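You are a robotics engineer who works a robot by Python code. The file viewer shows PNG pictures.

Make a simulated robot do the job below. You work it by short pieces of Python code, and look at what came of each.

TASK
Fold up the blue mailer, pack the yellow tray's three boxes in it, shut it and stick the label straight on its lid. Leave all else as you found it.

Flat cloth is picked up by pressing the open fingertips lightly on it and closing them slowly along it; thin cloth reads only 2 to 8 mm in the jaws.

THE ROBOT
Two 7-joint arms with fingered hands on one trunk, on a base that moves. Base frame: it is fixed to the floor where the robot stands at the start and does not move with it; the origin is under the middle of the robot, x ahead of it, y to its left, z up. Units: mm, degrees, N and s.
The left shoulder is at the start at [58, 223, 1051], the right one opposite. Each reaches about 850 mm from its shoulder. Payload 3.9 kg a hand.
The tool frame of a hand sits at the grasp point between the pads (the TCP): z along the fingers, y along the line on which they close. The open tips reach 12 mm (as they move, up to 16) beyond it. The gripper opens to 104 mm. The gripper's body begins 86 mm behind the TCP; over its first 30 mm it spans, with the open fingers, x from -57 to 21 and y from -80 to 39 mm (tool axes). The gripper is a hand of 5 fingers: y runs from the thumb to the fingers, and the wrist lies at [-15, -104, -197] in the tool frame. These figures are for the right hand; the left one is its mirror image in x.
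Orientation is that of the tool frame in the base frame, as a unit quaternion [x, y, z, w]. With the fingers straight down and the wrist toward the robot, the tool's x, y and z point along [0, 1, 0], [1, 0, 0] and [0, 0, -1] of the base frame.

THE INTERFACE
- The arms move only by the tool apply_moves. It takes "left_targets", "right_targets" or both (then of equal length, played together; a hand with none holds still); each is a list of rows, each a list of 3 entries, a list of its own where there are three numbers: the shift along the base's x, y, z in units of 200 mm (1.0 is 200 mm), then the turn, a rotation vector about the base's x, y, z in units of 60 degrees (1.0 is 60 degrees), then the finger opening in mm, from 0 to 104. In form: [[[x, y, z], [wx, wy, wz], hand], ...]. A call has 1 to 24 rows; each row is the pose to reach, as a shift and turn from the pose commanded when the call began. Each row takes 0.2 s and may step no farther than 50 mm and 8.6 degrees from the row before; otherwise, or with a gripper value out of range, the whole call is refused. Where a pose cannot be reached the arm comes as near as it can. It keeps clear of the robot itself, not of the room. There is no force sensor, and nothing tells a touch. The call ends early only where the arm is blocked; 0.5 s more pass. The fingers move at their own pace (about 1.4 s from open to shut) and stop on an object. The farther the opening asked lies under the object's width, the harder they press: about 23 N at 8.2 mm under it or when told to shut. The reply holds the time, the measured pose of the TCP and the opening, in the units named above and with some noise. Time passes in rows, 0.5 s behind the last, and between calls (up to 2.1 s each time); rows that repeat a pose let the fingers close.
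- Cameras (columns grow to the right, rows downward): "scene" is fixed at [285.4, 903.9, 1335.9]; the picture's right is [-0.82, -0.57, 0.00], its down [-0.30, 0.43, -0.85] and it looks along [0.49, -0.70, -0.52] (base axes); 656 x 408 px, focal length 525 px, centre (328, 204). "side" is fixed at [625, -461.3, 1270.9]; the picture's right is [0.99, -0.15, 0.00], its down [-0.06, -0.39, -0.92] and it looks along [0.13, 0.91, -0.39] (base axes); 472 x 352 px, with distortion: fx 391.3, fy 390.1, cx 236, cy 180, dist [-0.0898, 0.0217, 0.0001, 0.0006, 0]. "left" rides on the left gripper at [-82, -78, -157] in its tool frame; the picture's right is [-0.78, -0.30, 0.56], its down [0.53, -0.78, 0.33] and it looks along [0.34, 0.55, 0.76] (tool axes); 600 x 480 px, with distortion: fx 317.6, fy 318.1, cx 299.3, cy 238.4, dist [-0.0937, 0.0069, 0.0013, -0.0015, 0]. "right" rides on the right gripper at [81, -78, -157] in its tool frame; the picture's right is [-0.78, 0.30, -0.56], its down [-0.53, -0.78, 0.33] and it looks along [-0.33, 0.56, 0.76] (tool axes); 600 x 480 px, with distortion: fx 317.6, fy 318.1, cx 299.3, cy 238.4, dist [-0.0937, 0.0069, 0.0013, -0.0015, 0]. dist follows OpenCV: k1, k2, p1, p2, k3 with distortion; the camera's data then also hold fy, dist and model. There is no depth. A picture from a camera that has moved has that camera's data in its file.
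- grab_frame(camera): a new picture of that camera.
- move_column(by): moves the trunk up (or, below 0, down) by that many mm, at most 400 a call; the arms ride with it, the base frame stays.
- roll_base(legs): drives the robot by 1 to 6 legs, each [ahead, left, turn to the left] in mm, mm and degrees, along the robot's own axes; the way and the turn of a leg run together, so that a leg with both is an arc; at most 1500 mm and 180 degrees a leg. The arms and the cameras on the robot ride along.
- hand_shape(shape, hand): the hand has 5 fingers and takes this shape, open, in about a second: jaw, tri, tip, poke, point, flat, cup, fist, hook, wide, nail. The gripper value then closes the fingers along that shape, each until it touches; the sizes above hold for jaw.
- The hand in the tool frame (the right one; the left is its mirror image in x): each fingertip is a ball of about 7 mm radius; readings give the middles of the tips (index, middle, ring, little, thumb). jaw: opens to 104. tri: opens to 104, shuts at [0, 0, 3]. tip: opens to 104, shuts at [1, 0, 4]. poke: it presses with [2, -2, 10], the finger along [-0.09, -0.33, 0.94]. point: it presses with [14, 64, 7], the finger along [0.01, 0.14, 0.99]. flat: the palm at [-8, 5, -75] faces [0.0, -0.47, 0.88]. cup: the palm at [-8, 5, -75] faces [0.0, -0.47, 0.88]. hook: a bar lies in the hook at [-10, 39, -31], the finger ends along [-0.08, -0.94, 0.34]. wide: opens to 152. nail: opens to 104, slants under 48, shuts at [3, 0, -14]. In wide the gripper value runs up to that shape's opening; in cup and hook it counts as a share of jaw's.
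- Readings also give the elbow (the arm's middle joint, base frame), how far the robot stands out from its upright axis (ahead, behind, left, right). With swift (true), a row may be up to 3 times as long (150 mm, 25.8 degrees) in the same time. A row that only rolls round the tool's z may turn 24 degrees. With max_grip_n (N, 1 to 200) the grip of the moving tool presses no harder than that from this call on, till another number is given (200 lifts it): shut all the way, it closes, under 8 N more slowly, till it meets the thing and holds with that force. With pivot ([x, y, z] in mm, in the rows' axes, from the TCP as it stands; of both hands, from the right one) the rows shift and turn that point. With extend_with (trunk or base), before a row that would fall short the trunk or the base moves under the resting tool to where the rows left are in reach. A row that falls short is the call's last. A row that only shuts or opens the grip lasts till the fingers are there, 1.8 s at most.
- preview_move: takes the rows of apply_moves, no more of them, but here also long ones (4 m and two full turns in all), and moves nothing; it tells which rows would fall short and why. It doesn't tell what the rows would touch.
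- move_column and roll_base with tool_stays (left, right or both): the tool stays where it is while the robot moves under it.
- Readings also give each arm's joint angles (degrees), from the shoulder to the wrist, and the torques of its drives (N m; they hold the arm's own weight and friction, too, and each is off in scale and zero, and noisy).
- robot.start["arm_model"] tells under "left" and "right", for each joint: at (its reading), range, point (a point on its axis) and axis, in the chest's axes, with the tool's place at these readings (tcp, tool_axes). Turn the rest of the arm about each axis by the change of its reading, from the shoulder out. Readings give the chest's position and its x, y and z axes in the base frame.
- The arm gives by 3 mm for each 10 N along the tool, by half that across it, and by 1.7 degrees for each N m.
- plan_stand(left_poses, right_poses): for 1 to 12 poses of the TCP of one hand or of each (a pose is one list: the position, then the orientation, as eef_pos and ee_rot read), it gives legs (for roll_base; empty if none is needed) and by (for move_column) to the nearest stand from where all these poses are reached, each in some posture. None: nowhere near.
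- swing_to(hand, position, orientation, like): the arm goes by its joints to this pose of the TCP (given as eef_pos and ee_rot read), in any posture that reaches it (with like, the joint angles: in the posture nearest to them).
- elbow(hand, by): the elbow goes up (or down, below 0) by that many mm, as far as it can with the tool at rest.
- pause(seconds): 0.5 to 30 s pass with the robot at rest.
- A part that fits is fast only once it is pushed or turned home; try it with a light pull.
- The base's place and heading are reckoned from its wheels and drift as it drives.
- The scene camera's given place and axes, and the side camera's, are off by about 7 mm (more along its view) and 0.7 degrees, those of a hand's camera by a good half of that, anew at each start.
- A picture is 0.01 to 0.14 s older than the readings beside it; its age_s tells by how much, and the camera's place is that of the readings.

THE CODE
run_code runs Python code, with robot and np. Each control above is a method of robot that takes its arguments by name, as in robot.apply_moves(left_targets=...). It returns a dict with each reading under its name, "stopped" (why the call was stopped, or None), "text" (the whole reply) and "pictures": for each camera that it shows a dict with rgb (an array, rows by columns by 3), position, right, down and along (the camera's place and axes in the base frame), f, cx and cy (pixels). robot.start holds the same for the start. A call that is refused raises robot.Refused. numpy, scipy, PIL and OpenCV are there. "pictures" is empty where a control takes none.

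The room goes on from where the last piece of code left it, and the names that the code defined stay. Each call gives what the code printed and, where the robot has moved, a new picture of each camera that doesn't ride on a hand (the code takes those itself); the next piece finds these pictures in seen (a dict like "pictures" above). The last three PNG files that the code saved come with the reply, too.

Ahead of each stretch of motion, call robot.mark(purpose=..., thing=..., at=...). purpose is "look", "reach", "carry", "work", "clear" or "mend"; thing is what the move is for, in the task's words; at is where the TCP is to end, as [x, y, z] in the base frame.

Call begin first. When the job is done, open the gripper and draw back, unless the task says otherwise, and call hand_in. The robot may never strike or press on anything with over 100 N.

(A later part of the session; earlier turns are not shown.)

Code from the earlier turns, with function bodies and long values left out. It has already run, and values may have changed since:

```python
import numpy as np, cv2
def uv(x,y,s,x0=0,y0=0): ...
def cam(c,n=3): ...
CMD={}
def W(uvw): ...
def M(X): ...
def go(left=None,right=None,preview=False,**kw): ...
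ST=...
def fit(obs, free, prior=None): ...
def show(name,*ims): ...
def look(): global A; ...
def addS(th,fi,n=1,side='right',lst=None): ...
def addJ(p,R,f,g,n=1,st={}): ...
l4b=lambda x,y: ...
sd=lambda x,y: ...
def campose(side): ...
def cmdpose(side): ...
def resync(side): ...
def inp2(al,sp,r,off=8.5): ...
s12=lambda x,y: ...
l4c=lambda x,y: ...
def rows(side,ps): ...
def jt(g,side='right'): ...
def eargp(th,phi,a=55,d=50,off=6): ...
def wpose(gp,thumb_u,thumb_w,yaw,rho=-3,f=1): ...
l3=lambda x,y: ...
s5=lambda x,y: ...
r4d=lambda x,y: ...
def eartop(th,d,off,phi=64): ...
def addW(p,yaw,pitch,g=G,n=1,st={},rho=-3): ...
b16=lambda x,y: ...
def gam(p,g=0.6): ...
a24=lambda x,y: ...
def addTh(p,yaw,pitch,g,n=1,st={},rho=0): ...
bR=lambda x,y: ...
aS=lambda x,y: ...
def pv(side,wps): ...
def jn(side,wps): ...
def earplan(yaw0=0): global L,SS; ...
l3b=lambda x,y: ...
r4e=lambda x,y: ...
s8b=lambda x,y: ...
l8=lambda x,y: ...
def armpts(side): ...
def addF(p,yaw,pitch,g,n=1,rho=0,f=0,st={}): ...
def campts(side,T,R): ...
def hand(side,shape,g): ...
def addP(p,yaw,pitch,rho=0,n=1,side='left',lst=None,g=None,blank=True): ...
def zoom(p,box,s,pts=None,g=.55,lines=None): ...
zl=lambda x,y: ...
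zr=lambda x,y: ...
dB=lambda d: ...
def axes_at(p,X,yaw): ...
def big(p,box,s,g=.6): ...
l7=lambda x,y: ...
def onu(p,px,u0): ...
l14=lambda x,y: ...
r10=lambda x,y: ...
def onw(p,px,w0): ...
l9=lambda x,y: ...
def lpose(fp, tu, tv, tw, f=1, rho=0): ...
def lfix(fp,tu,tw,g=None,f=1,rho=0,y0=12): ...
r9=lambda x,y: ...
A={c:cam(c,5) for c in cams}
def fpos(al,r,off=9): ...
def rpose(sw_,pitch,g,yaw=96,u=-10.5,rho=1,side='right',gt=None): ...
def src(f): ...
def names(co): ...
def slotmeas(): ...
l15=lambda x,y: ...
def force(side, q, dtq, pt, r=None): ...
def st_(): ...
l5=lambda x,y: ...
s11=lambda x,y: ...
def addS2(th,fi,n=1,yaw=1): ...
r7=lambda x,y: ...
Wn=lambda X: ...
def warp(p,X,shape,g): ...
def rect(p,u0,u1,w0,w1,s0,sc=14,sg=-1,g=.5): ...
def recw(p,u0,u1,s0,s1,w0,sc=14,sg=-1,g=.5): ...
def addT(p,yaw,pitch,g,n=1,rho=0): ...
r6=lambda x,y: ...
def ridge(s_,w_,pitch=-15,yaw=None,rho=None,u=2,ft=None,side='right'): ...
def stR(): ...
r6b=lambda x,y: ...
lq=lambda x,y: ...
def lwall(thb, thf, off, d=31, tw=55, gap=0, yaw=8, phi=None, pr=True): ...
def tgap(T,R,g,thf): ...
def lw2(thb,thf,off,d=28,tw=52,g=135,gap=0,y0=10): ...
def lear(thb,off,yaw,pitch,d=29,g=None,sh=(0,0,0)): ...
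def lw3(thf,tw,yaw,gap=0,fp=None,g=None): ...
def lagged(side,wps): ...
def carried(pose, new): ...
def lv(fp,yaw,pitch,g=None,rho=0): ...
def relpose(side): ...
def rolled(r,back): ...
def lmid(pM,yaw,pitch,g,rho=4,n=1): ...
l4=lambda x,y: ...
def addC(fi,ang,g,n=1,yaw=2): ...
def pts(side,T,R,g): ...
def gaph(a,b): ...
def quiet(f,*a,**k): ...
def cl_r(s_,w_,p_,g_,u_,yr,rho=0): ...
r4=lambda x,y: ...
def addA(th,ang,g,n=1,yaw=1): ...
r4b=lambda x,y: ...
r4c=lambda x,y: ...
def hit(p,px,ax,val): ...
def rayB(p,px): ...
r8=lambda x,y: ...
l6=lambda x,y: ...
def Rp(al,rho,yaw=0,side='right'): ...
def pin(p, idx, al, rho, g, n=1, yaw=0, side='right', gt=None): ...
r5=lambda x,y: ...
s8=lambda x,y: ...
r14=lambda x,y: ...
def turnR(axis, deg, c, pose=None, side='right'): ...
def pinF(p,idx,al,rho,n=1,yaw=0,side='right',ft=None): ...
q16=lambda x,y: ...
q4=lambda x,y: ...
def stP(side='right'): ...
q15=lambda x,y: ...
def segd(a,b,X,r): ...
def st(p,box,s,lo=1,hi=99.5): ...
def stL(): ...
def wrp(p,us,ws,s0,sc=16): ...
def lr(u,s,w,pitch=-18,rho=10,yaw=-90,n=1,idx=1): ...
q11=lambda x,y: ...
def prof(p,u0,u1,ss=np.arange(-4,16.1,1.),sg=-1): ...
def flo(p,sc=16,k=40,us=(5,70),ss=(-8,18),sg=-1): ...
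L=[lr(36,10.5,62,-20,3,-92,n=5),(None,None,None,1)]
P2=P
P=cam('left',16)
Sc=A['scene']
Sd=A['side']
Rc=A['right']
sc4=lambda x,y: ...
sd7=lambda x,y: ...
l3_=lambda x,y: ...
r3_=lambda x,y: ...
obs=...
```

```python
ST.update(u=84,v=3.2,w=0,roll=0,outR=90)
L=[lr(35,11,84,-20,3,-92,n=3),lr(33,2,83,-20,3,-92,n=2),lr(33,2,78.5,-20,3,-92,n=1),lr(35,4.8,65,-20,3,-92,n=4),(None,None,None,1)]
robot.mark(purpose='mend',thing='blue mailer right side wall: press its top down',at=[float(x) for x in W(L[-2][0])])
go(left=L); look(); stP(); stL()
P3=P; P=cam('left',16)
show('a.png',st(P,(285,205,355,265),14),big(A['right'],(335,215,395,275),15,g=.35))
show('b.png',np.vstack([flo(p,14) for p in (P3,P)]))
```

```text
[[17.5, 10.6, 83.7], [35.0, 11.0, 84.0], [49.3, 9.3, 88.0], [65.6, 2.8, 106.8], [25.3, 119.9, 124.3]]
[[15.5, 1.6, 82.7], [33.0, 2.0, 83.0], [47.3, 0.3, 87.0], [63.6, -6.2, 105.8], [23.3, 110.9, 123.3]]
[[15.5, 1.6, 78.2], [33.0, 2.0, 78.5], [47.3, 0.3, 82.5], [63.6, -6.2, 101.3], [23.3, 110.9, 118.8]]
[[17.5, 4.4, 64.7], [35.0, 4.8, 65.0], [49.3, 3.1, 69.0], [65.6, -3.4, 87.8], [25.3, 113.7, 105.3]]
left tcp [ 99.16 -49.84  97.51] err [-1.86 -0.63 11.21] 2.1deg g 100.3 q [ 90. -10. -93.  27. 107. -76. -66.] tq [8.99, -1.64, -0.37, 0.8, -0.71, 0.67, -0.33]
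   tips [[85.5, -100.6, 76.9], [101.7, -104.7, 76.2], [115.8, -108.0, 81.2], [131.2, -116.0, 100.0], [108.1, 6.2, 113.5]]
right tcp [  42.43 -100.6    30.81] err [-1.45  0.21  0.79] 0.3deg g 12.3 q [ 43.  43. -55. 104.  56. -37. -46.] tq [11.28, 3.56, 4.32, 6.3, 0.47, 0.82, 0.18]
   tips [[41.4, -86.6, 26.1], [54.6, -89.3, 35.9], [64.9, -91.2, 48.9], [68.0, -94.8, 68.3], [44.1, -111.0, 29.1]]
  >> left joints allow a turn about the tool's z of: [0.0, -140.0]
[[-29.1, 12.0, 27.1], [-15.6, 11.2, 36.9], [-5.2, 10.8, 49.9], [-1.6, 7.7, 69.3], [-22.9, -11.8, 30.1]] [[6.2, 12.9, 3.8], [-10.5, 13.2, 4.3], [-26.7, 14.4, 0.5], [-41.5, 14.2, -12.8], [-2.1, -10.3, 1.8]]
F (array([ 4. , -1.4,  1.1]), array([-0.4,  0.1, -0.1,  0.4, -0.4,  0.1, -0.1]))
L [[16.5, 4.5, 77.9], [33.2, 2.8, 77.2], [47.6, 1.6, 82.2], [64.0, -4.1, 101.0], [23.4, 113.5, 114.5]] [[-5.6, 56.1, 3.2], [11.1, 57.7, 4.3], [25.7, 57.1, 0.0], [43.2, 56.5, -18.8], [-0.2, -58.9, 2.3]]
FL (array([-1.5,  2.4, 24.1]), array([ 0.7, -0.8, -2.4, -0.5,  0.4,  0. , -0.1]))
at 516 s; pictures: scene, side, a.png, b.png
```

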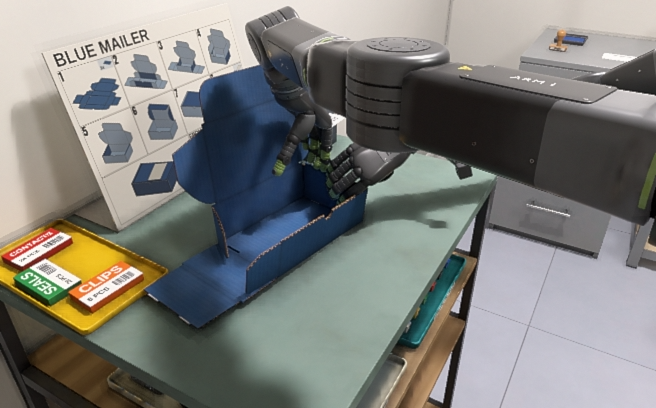

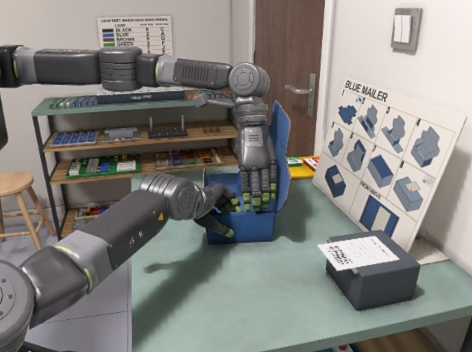

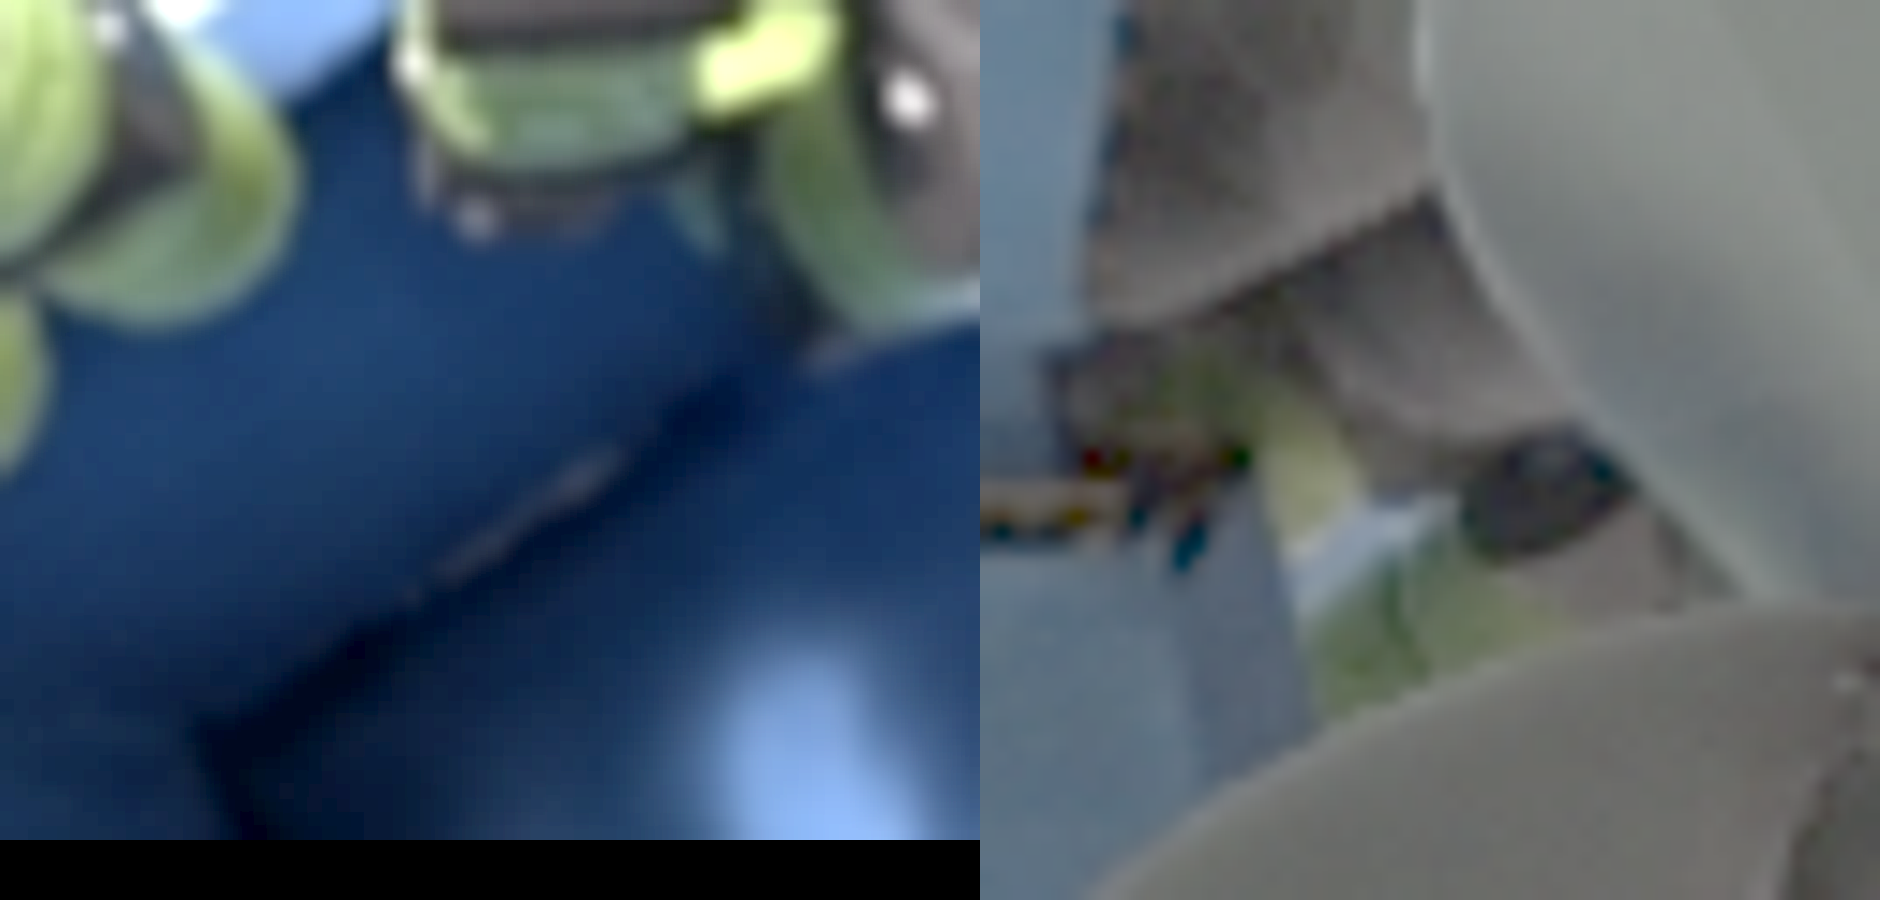

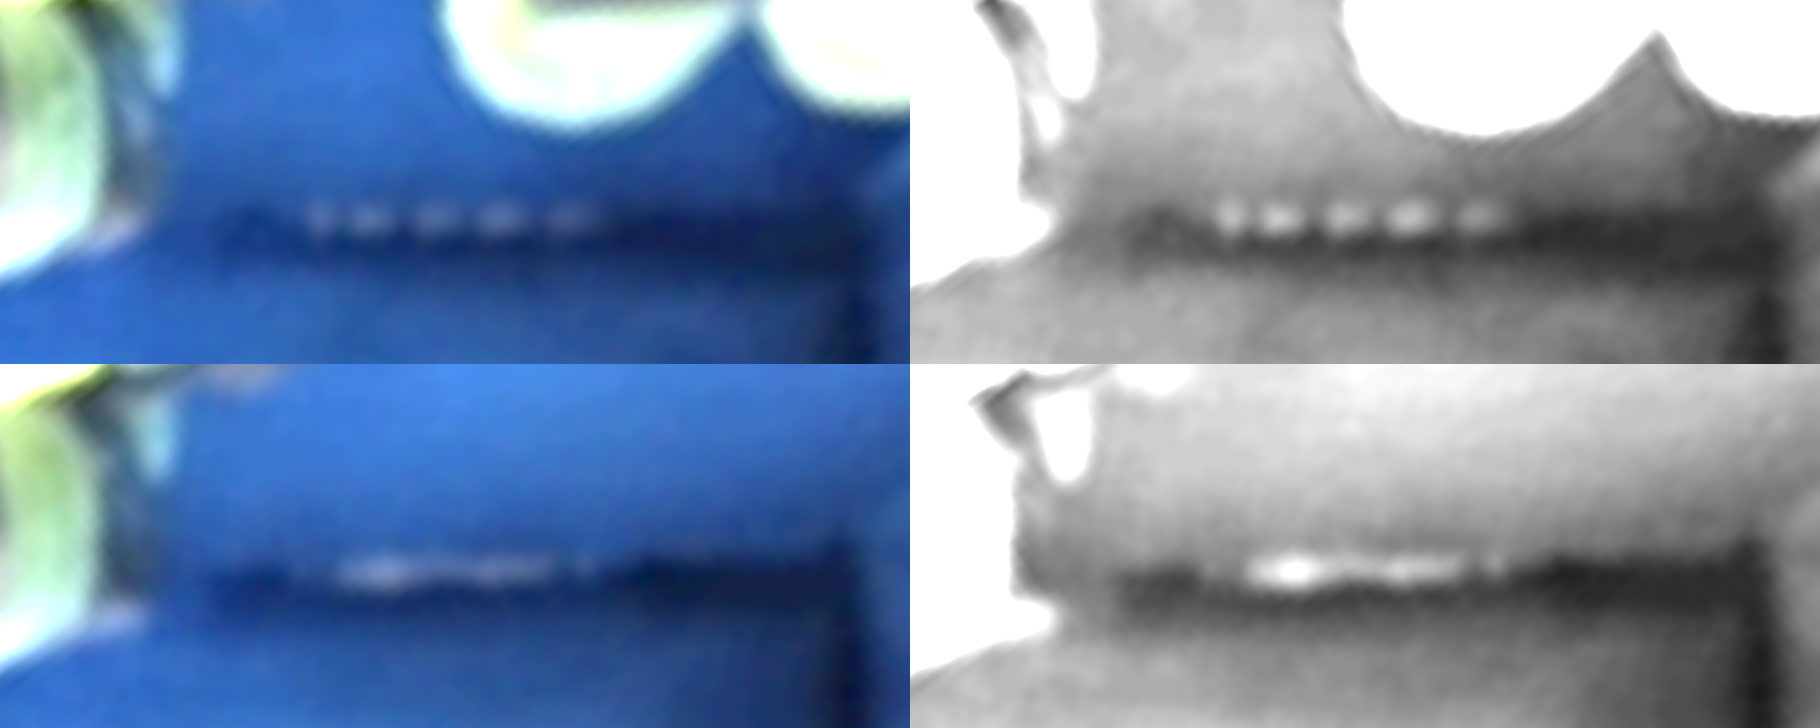

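```python
Rr=[(M(CMD['right'][0])+dB([0,0.5,0]),None,0.,5)]
robot.mark(purpose='work',thing='blue mailer right inner wall: press it out against the ears',at=[float(x) for x in W(Rr[0][0])])
go(right=Rr,max_grip_n=22); look(); stP(); stL()
P4=P; P=cam('left',16)
show('a.png',st(P,(285,205,355,265),14),big(A['right'],(335,215,395,275),15,g=.35))
show('b.png',np.vstack([flo(p,14) for p in (P4,P)]))
```

```text
left tcp [ 99.16 -49.84  97.41] err [-1.86 -0.63 11.11] 2.3deg g 102.6 q [ 90.  -9. -93.  27. 108. -76. -66.] tq [9.49, -1.9, -0.99, -0.08, -0.98, 0.37, -0.31]
   tips [[84.2, -102.3, 76.2], [101.7, -104.7, 76.2], [115.8, -108.0, 81.2], [131.2, -116.0, 100.1], [108.1, 6.2, 113.3]]
right tcp [  43.28 -101.27   29.71] err [-0.68 -0.95 -0.31] 0.6deg g 9.1 q [ 43.  43. -55. 104.  56. -37. -46.] tq [12.04, 1.77, 4.8, 6.44, 0.37, 1.27, 0.24]
   tips [[42.6, -89.2, 26.3], [54.5, -92.0, 35.4], [65.1, -94.5, 47.8], [69.0, -95.5, 67.0], [44.8, -110.1, 29.1]]
  >> right joints allow a turn about the tool's z of: [80.0, -230.0]
[[-27.5, 9.6, 27.3], [-15.3, 8.5, 36.4], [-4.5, 7.6, 48.8], [-0.5, 7.2, 68.0], [-22.3, -10.8, 30.1]] [[4.8, 11.3, 2.9], [-10.5, 11.2, 3.0], [-26.6, 11.8, -0.2], [-41.5, 14.2, -12.8], [-2.4, -8.6, 1.0]]
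F (array([ 0.2, -4.9,  1.7]), array([-0.4, -0.1,  0.1,  0.4, -0.4, -0. , -0. ]))
L [[15.5, 2.6, 77.2], [33.2, 2.8, 77.2], [47.6, 1.6, 82.2], [64.0, -4.1, 101.1], [23.4, 113.5, 114.3]] [[-6.6, 58.1, 3.3], [11.1, 57.7, 4.3], [25.7, 57.1, 0.0], [43.2, 56.5, -18.8], [-0.2, -58.9, 2.3]]
FL (array([-1.2,  1.3, 23.5]), array([ 1. , -1.5, -2.8, -1.2,  0.2, -0.1, -0.1]))
at 518 s; pictures: scene, side, a.png, b.png
```

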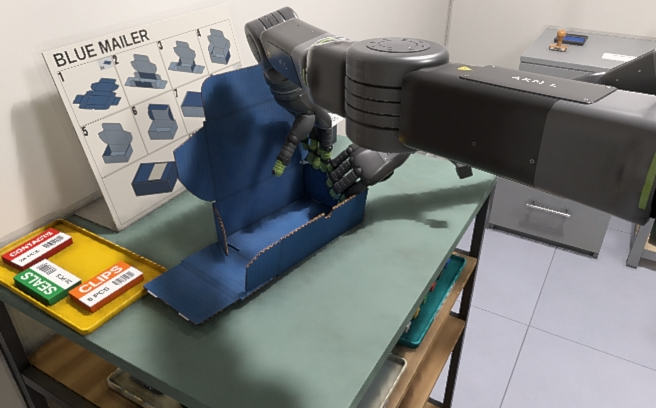

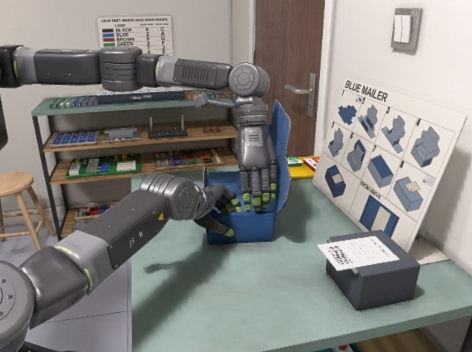

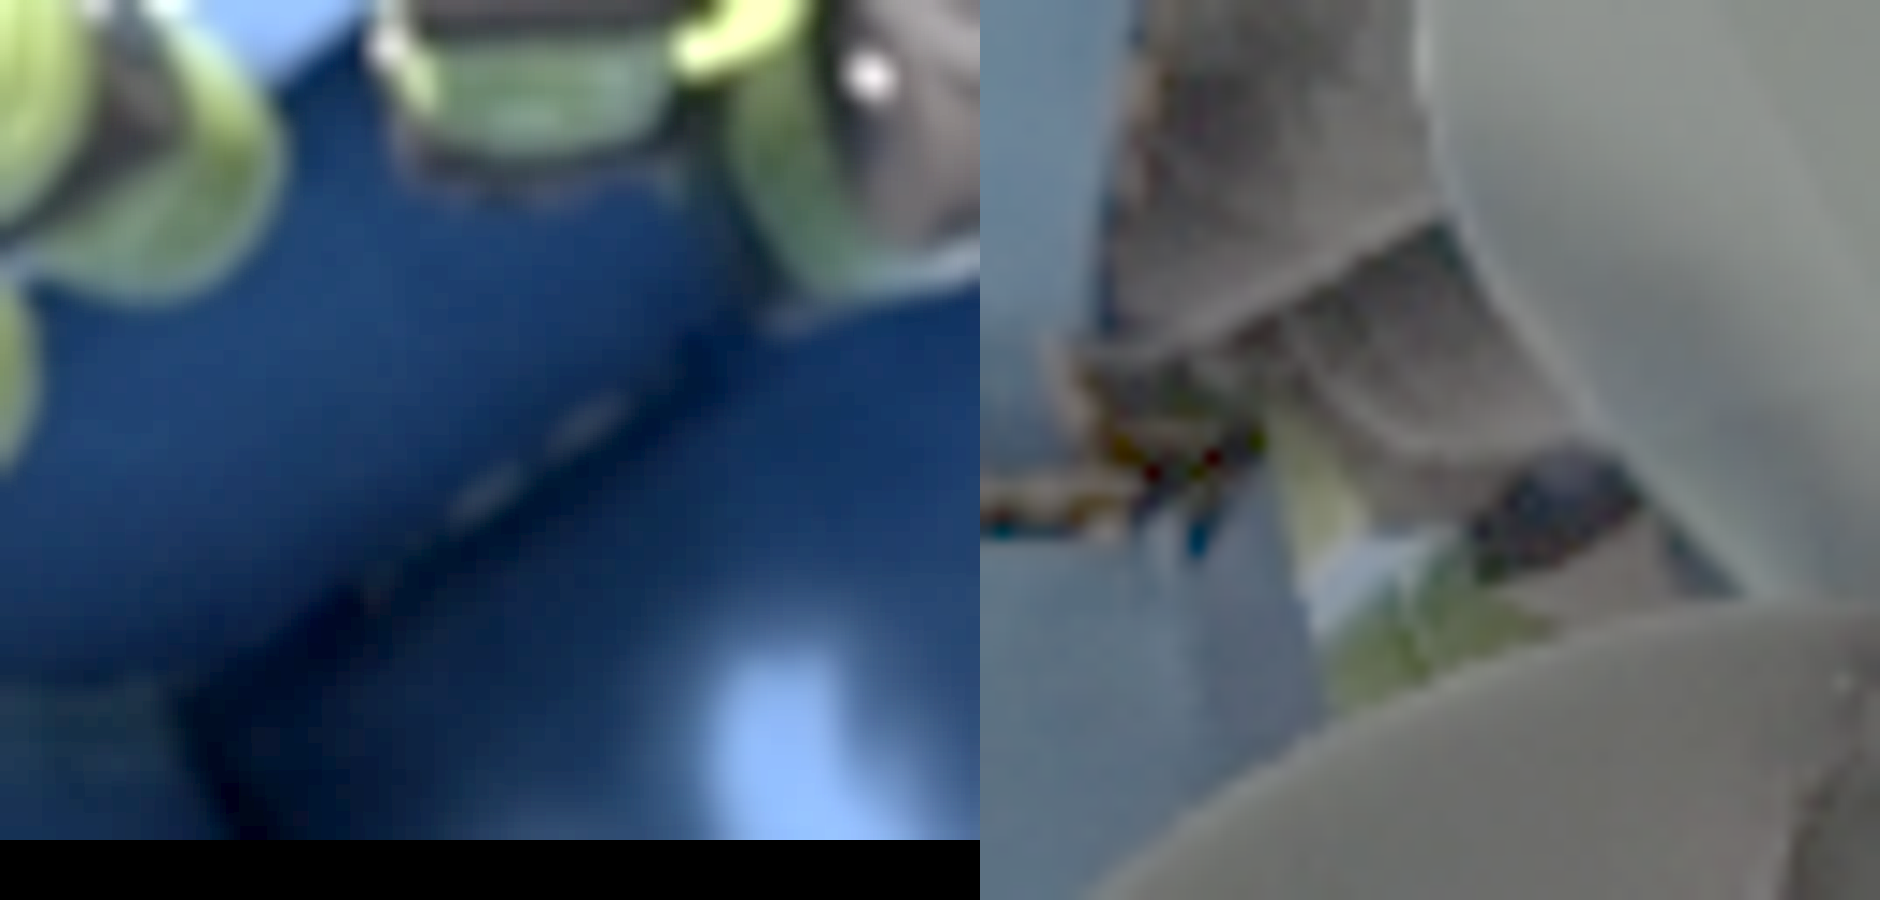

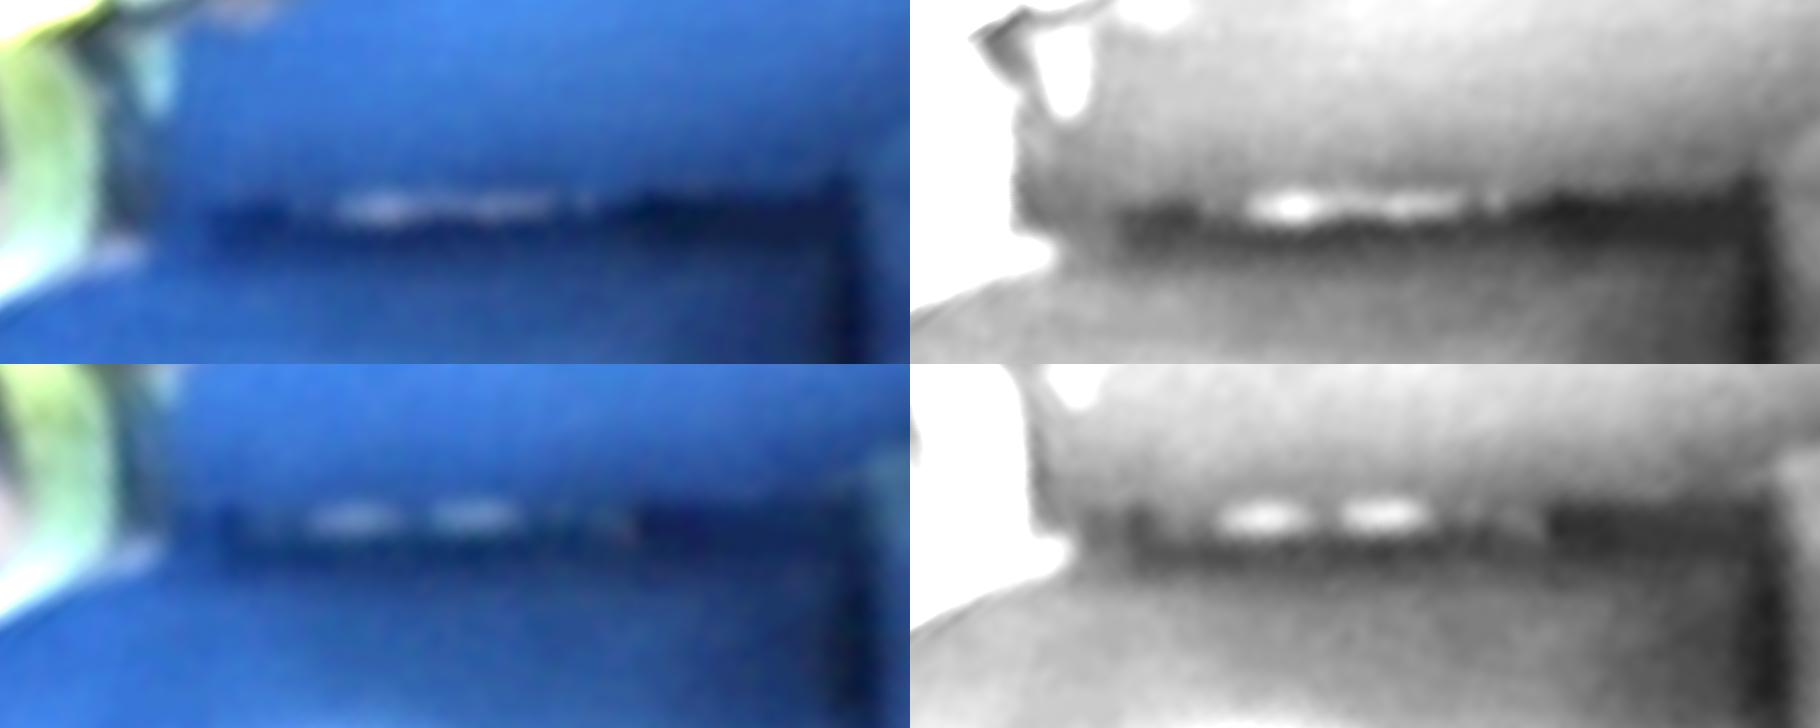

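```python
L=[lr(33,2.5,82,-20,3,-92,n=3),lr(33,2,81,-20,3,-92,n=2),lr(33,2,78.5,-20,3,-92,n=1),lr(35.5,5.8,61,-20,3,-92,n=4)]
Rr=[(M(CMD['right'][0])+dB([0.5,2,0]),None,0.,3)]
robot.mark(purpose='work',thing='blue mailer right side wall: press its top down',at=[float(x) for x in W(L[-1][0])])
go(left=L,right=Rr,max_grip_n=6.5); look(); stP(); stL()
P5=P; P=cam('left',16)
show('a.png',st(P,(285,205,355,265),14),big(A['right'],(335,215,395,275),15,g=.35))
show('b.png',np.vstack([flo(p,14) for p in (P5,P)]))
```

```text
[[15.5, 2.1, 81.7], [33.0, 2.5, 82.0], [47.3, 0.8, 86.0], [63.6, -5.7, 104.8], [23.3, 111.4, 122.3]]
[[15.5, 1.6, 80.7], [33.0, 2.0, 81.0], [47.3, 0.3, 85.0], [63.6, -6.2, 103.8], [23.3, 110.9, 121.3]]
[[15.5, 1.6, 78.2], [33.0, 2.0, 78.5], [47.3, 0.3, 82.5], [63.6, -6.2, 101.3], [23.3, 110.9, 118.8]]
[[18.0, 5.4, 60.7], [35.5, 5.8, 61.0], [49.8, 4.1, 65.0], [66.1, -2.4, 83.8], [25.8, 114.7, 101.3]]
left tcp [ 99.57 -55.6   96.31] err [-2.09 -7.31 14.01] 2.7deg g 96.8 q [ 90. -10. -92.  27. 106. -76. -66.] tq [6.77, 1.74, -3.13, -1.76, -2.24, -0.47, -0.34]
   tips [[85.2, -106.6, 76.7], [101.2, -107.5, 77.1], [116.0, -114.0, 80.8], [131.2, -121.9, 99.9], [108.7, 0.5, 111.7]]
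right tcp [ 43.66 -97.99  31.11] err [-1.08  0.42  1.09] 0.5deg g 10.1 q [ 43.  42. -55. 104.  55. -37. -45.] tq [12.15, 5.03, 5.61, 5.73, 0.4, 0.98, 0.07]
   tips [[43.4, -84.9, 26.4], [56.0, -87.2, 36.6], [67.4, -89.6, 49.3], [69.9, -90.8, 68.2], [46.9, -107.5, 29.7]]
  >> left joints allow a turn about the tool's z of: [0.0, -140.0]
  >> right joints allow a turn about the tool's z of: [80.0, -230.0]
[[-27.4, 13.9, 27.4], [-14.6, 13.4, 37.6], [-2.9, 12.8, 50.3], [-0.3, 12.0, 69.2], [-20.6, -7.9, 30.7]] [[5.4, 12.1, 4.1], [-11.0, 12.7, 4.0], [-28.0, 13.5, 1.2], [-41.6, 15.4, -12.0], [-3.3, -9.2, 2.7]]
F (array([ 4.1,  1.4, -0.9]), array([-0.4,  0.2, -0. ,  0.2, -0.2,  0.2, -0.2]))
L [[17.1, -1.4, 77.7], [33.1, -0.1, 78.1], [48.7, -4.3, 81.8], [64.9, -10.0, 100.9], [24.9, 108.0, 112.7]] [[-6.1, 56.1, 2.6], [9.8, 54.4, 3.7], [25.7, 57.1, 0.0], [43.2, 56.5, -18.8], [-0.2, -58.9, 2.3]]
FL (array([-1.8, -3.8, 28.2]), array([ 0.8, -1.1, -2.5, -1.3,  0.4, -0. , -0.1]))
at 520 s; pictures: scene, side, a.png, b.png
```

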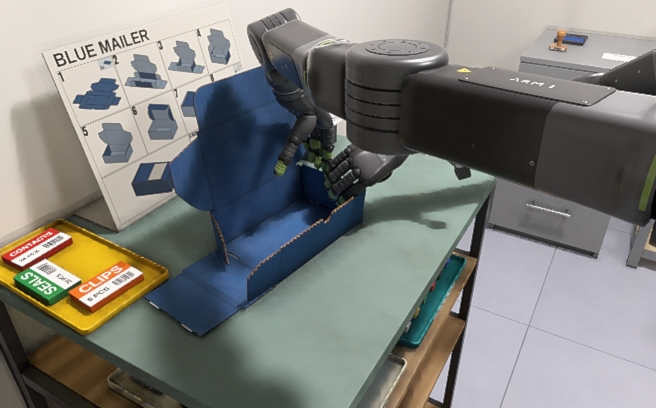

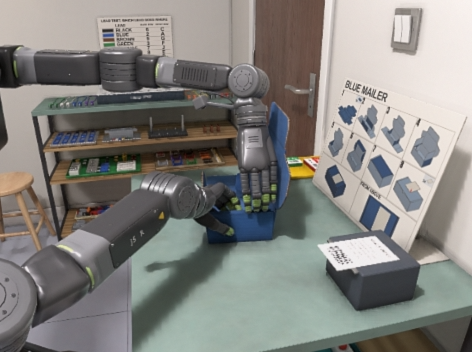

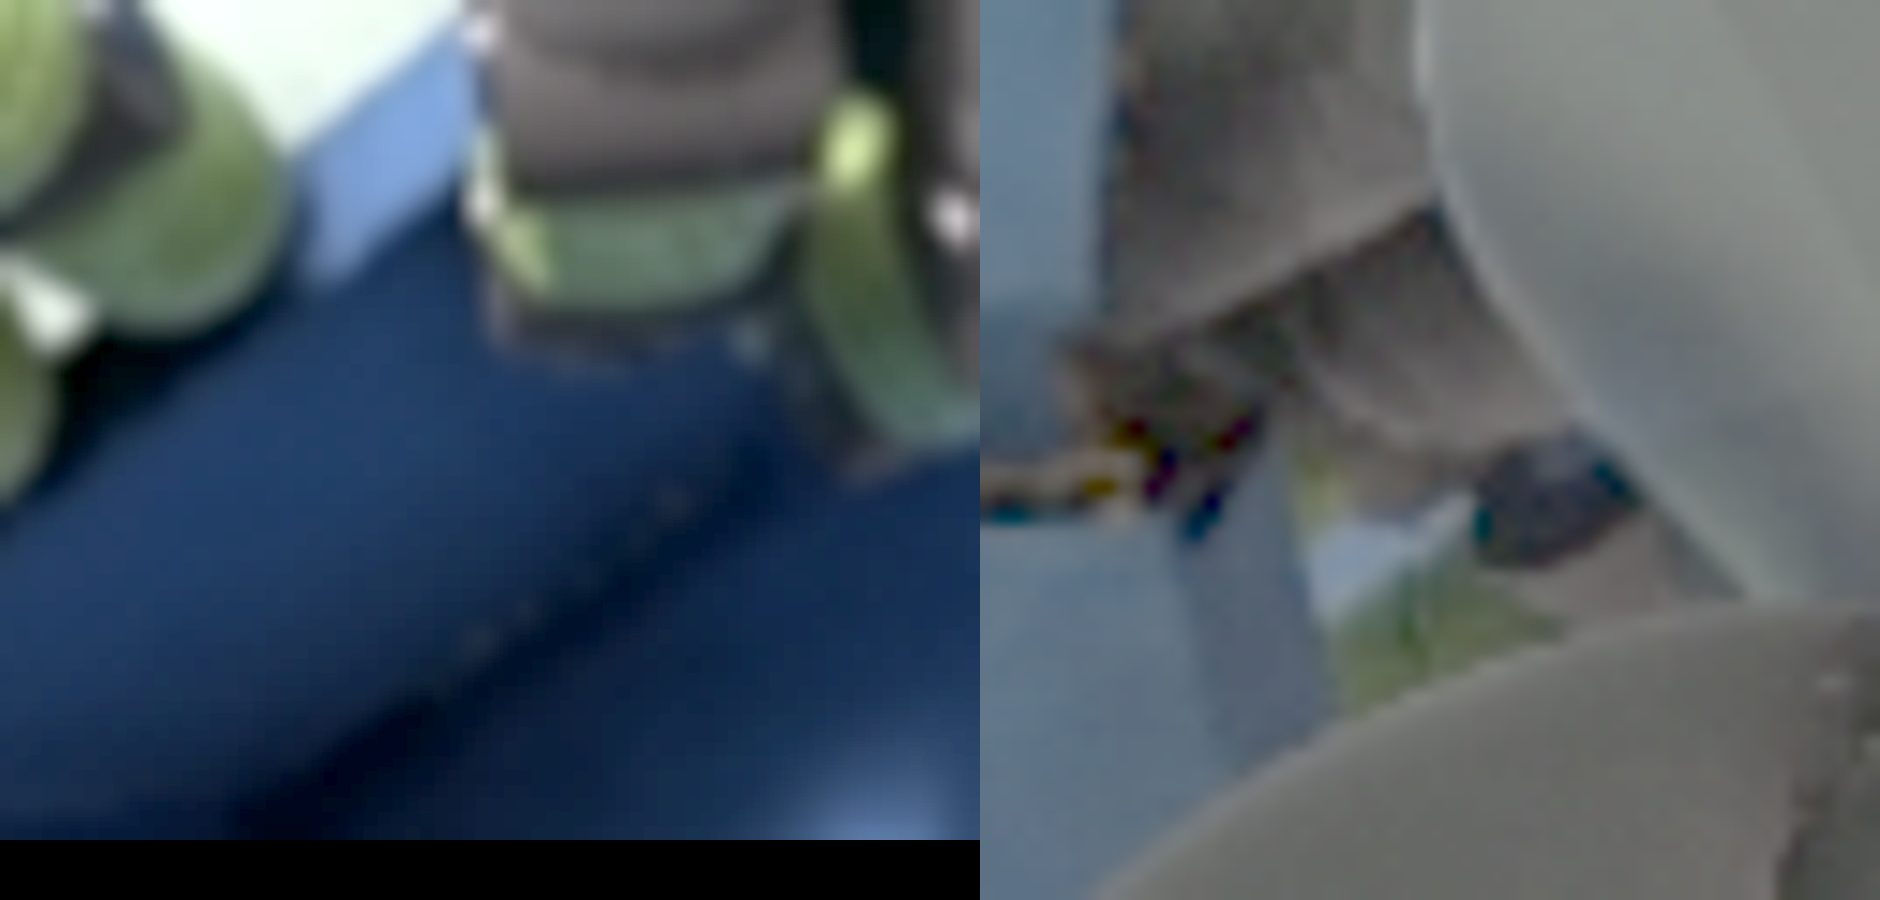

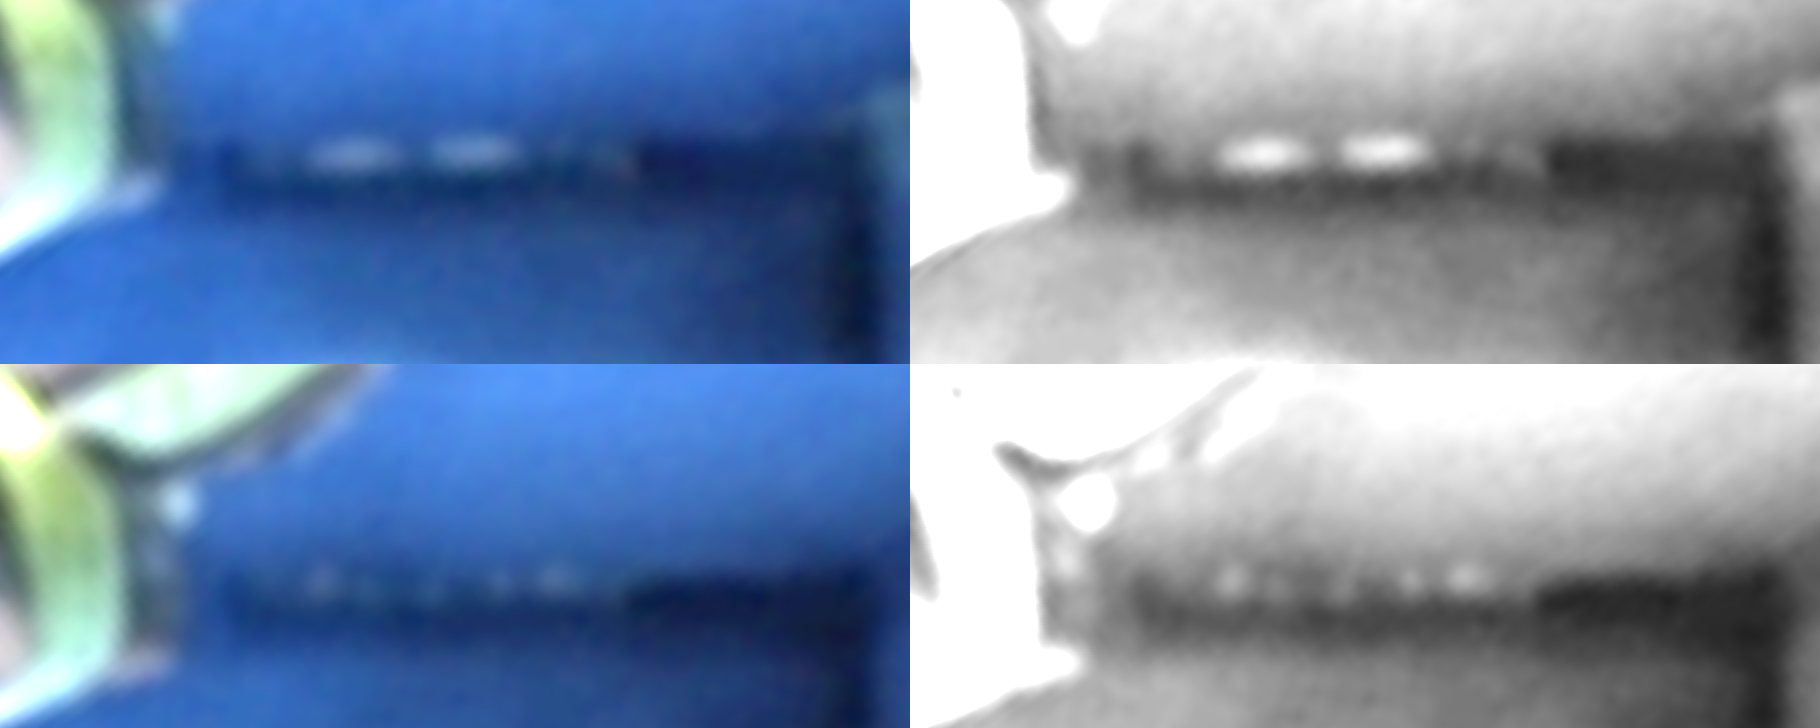

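```python
Sc=cam('scene',8); Sd=cam('side',8); Rc=cam('right',8)
show('a.png',big(Sc,(135,55,385,345),4,g=.7),big(Sd,(190,90,310,255),7,g=.6))
show('b.png',big(P,(40,100,600,480),3,g=.5))
show('l.png',big(Rc,(200,30,560,440),3,g=.45),big(Rc,(320,220,380,270),14,g=.3))
```

```text
at 520 s; pictures: a.png, b.png, l.png
```

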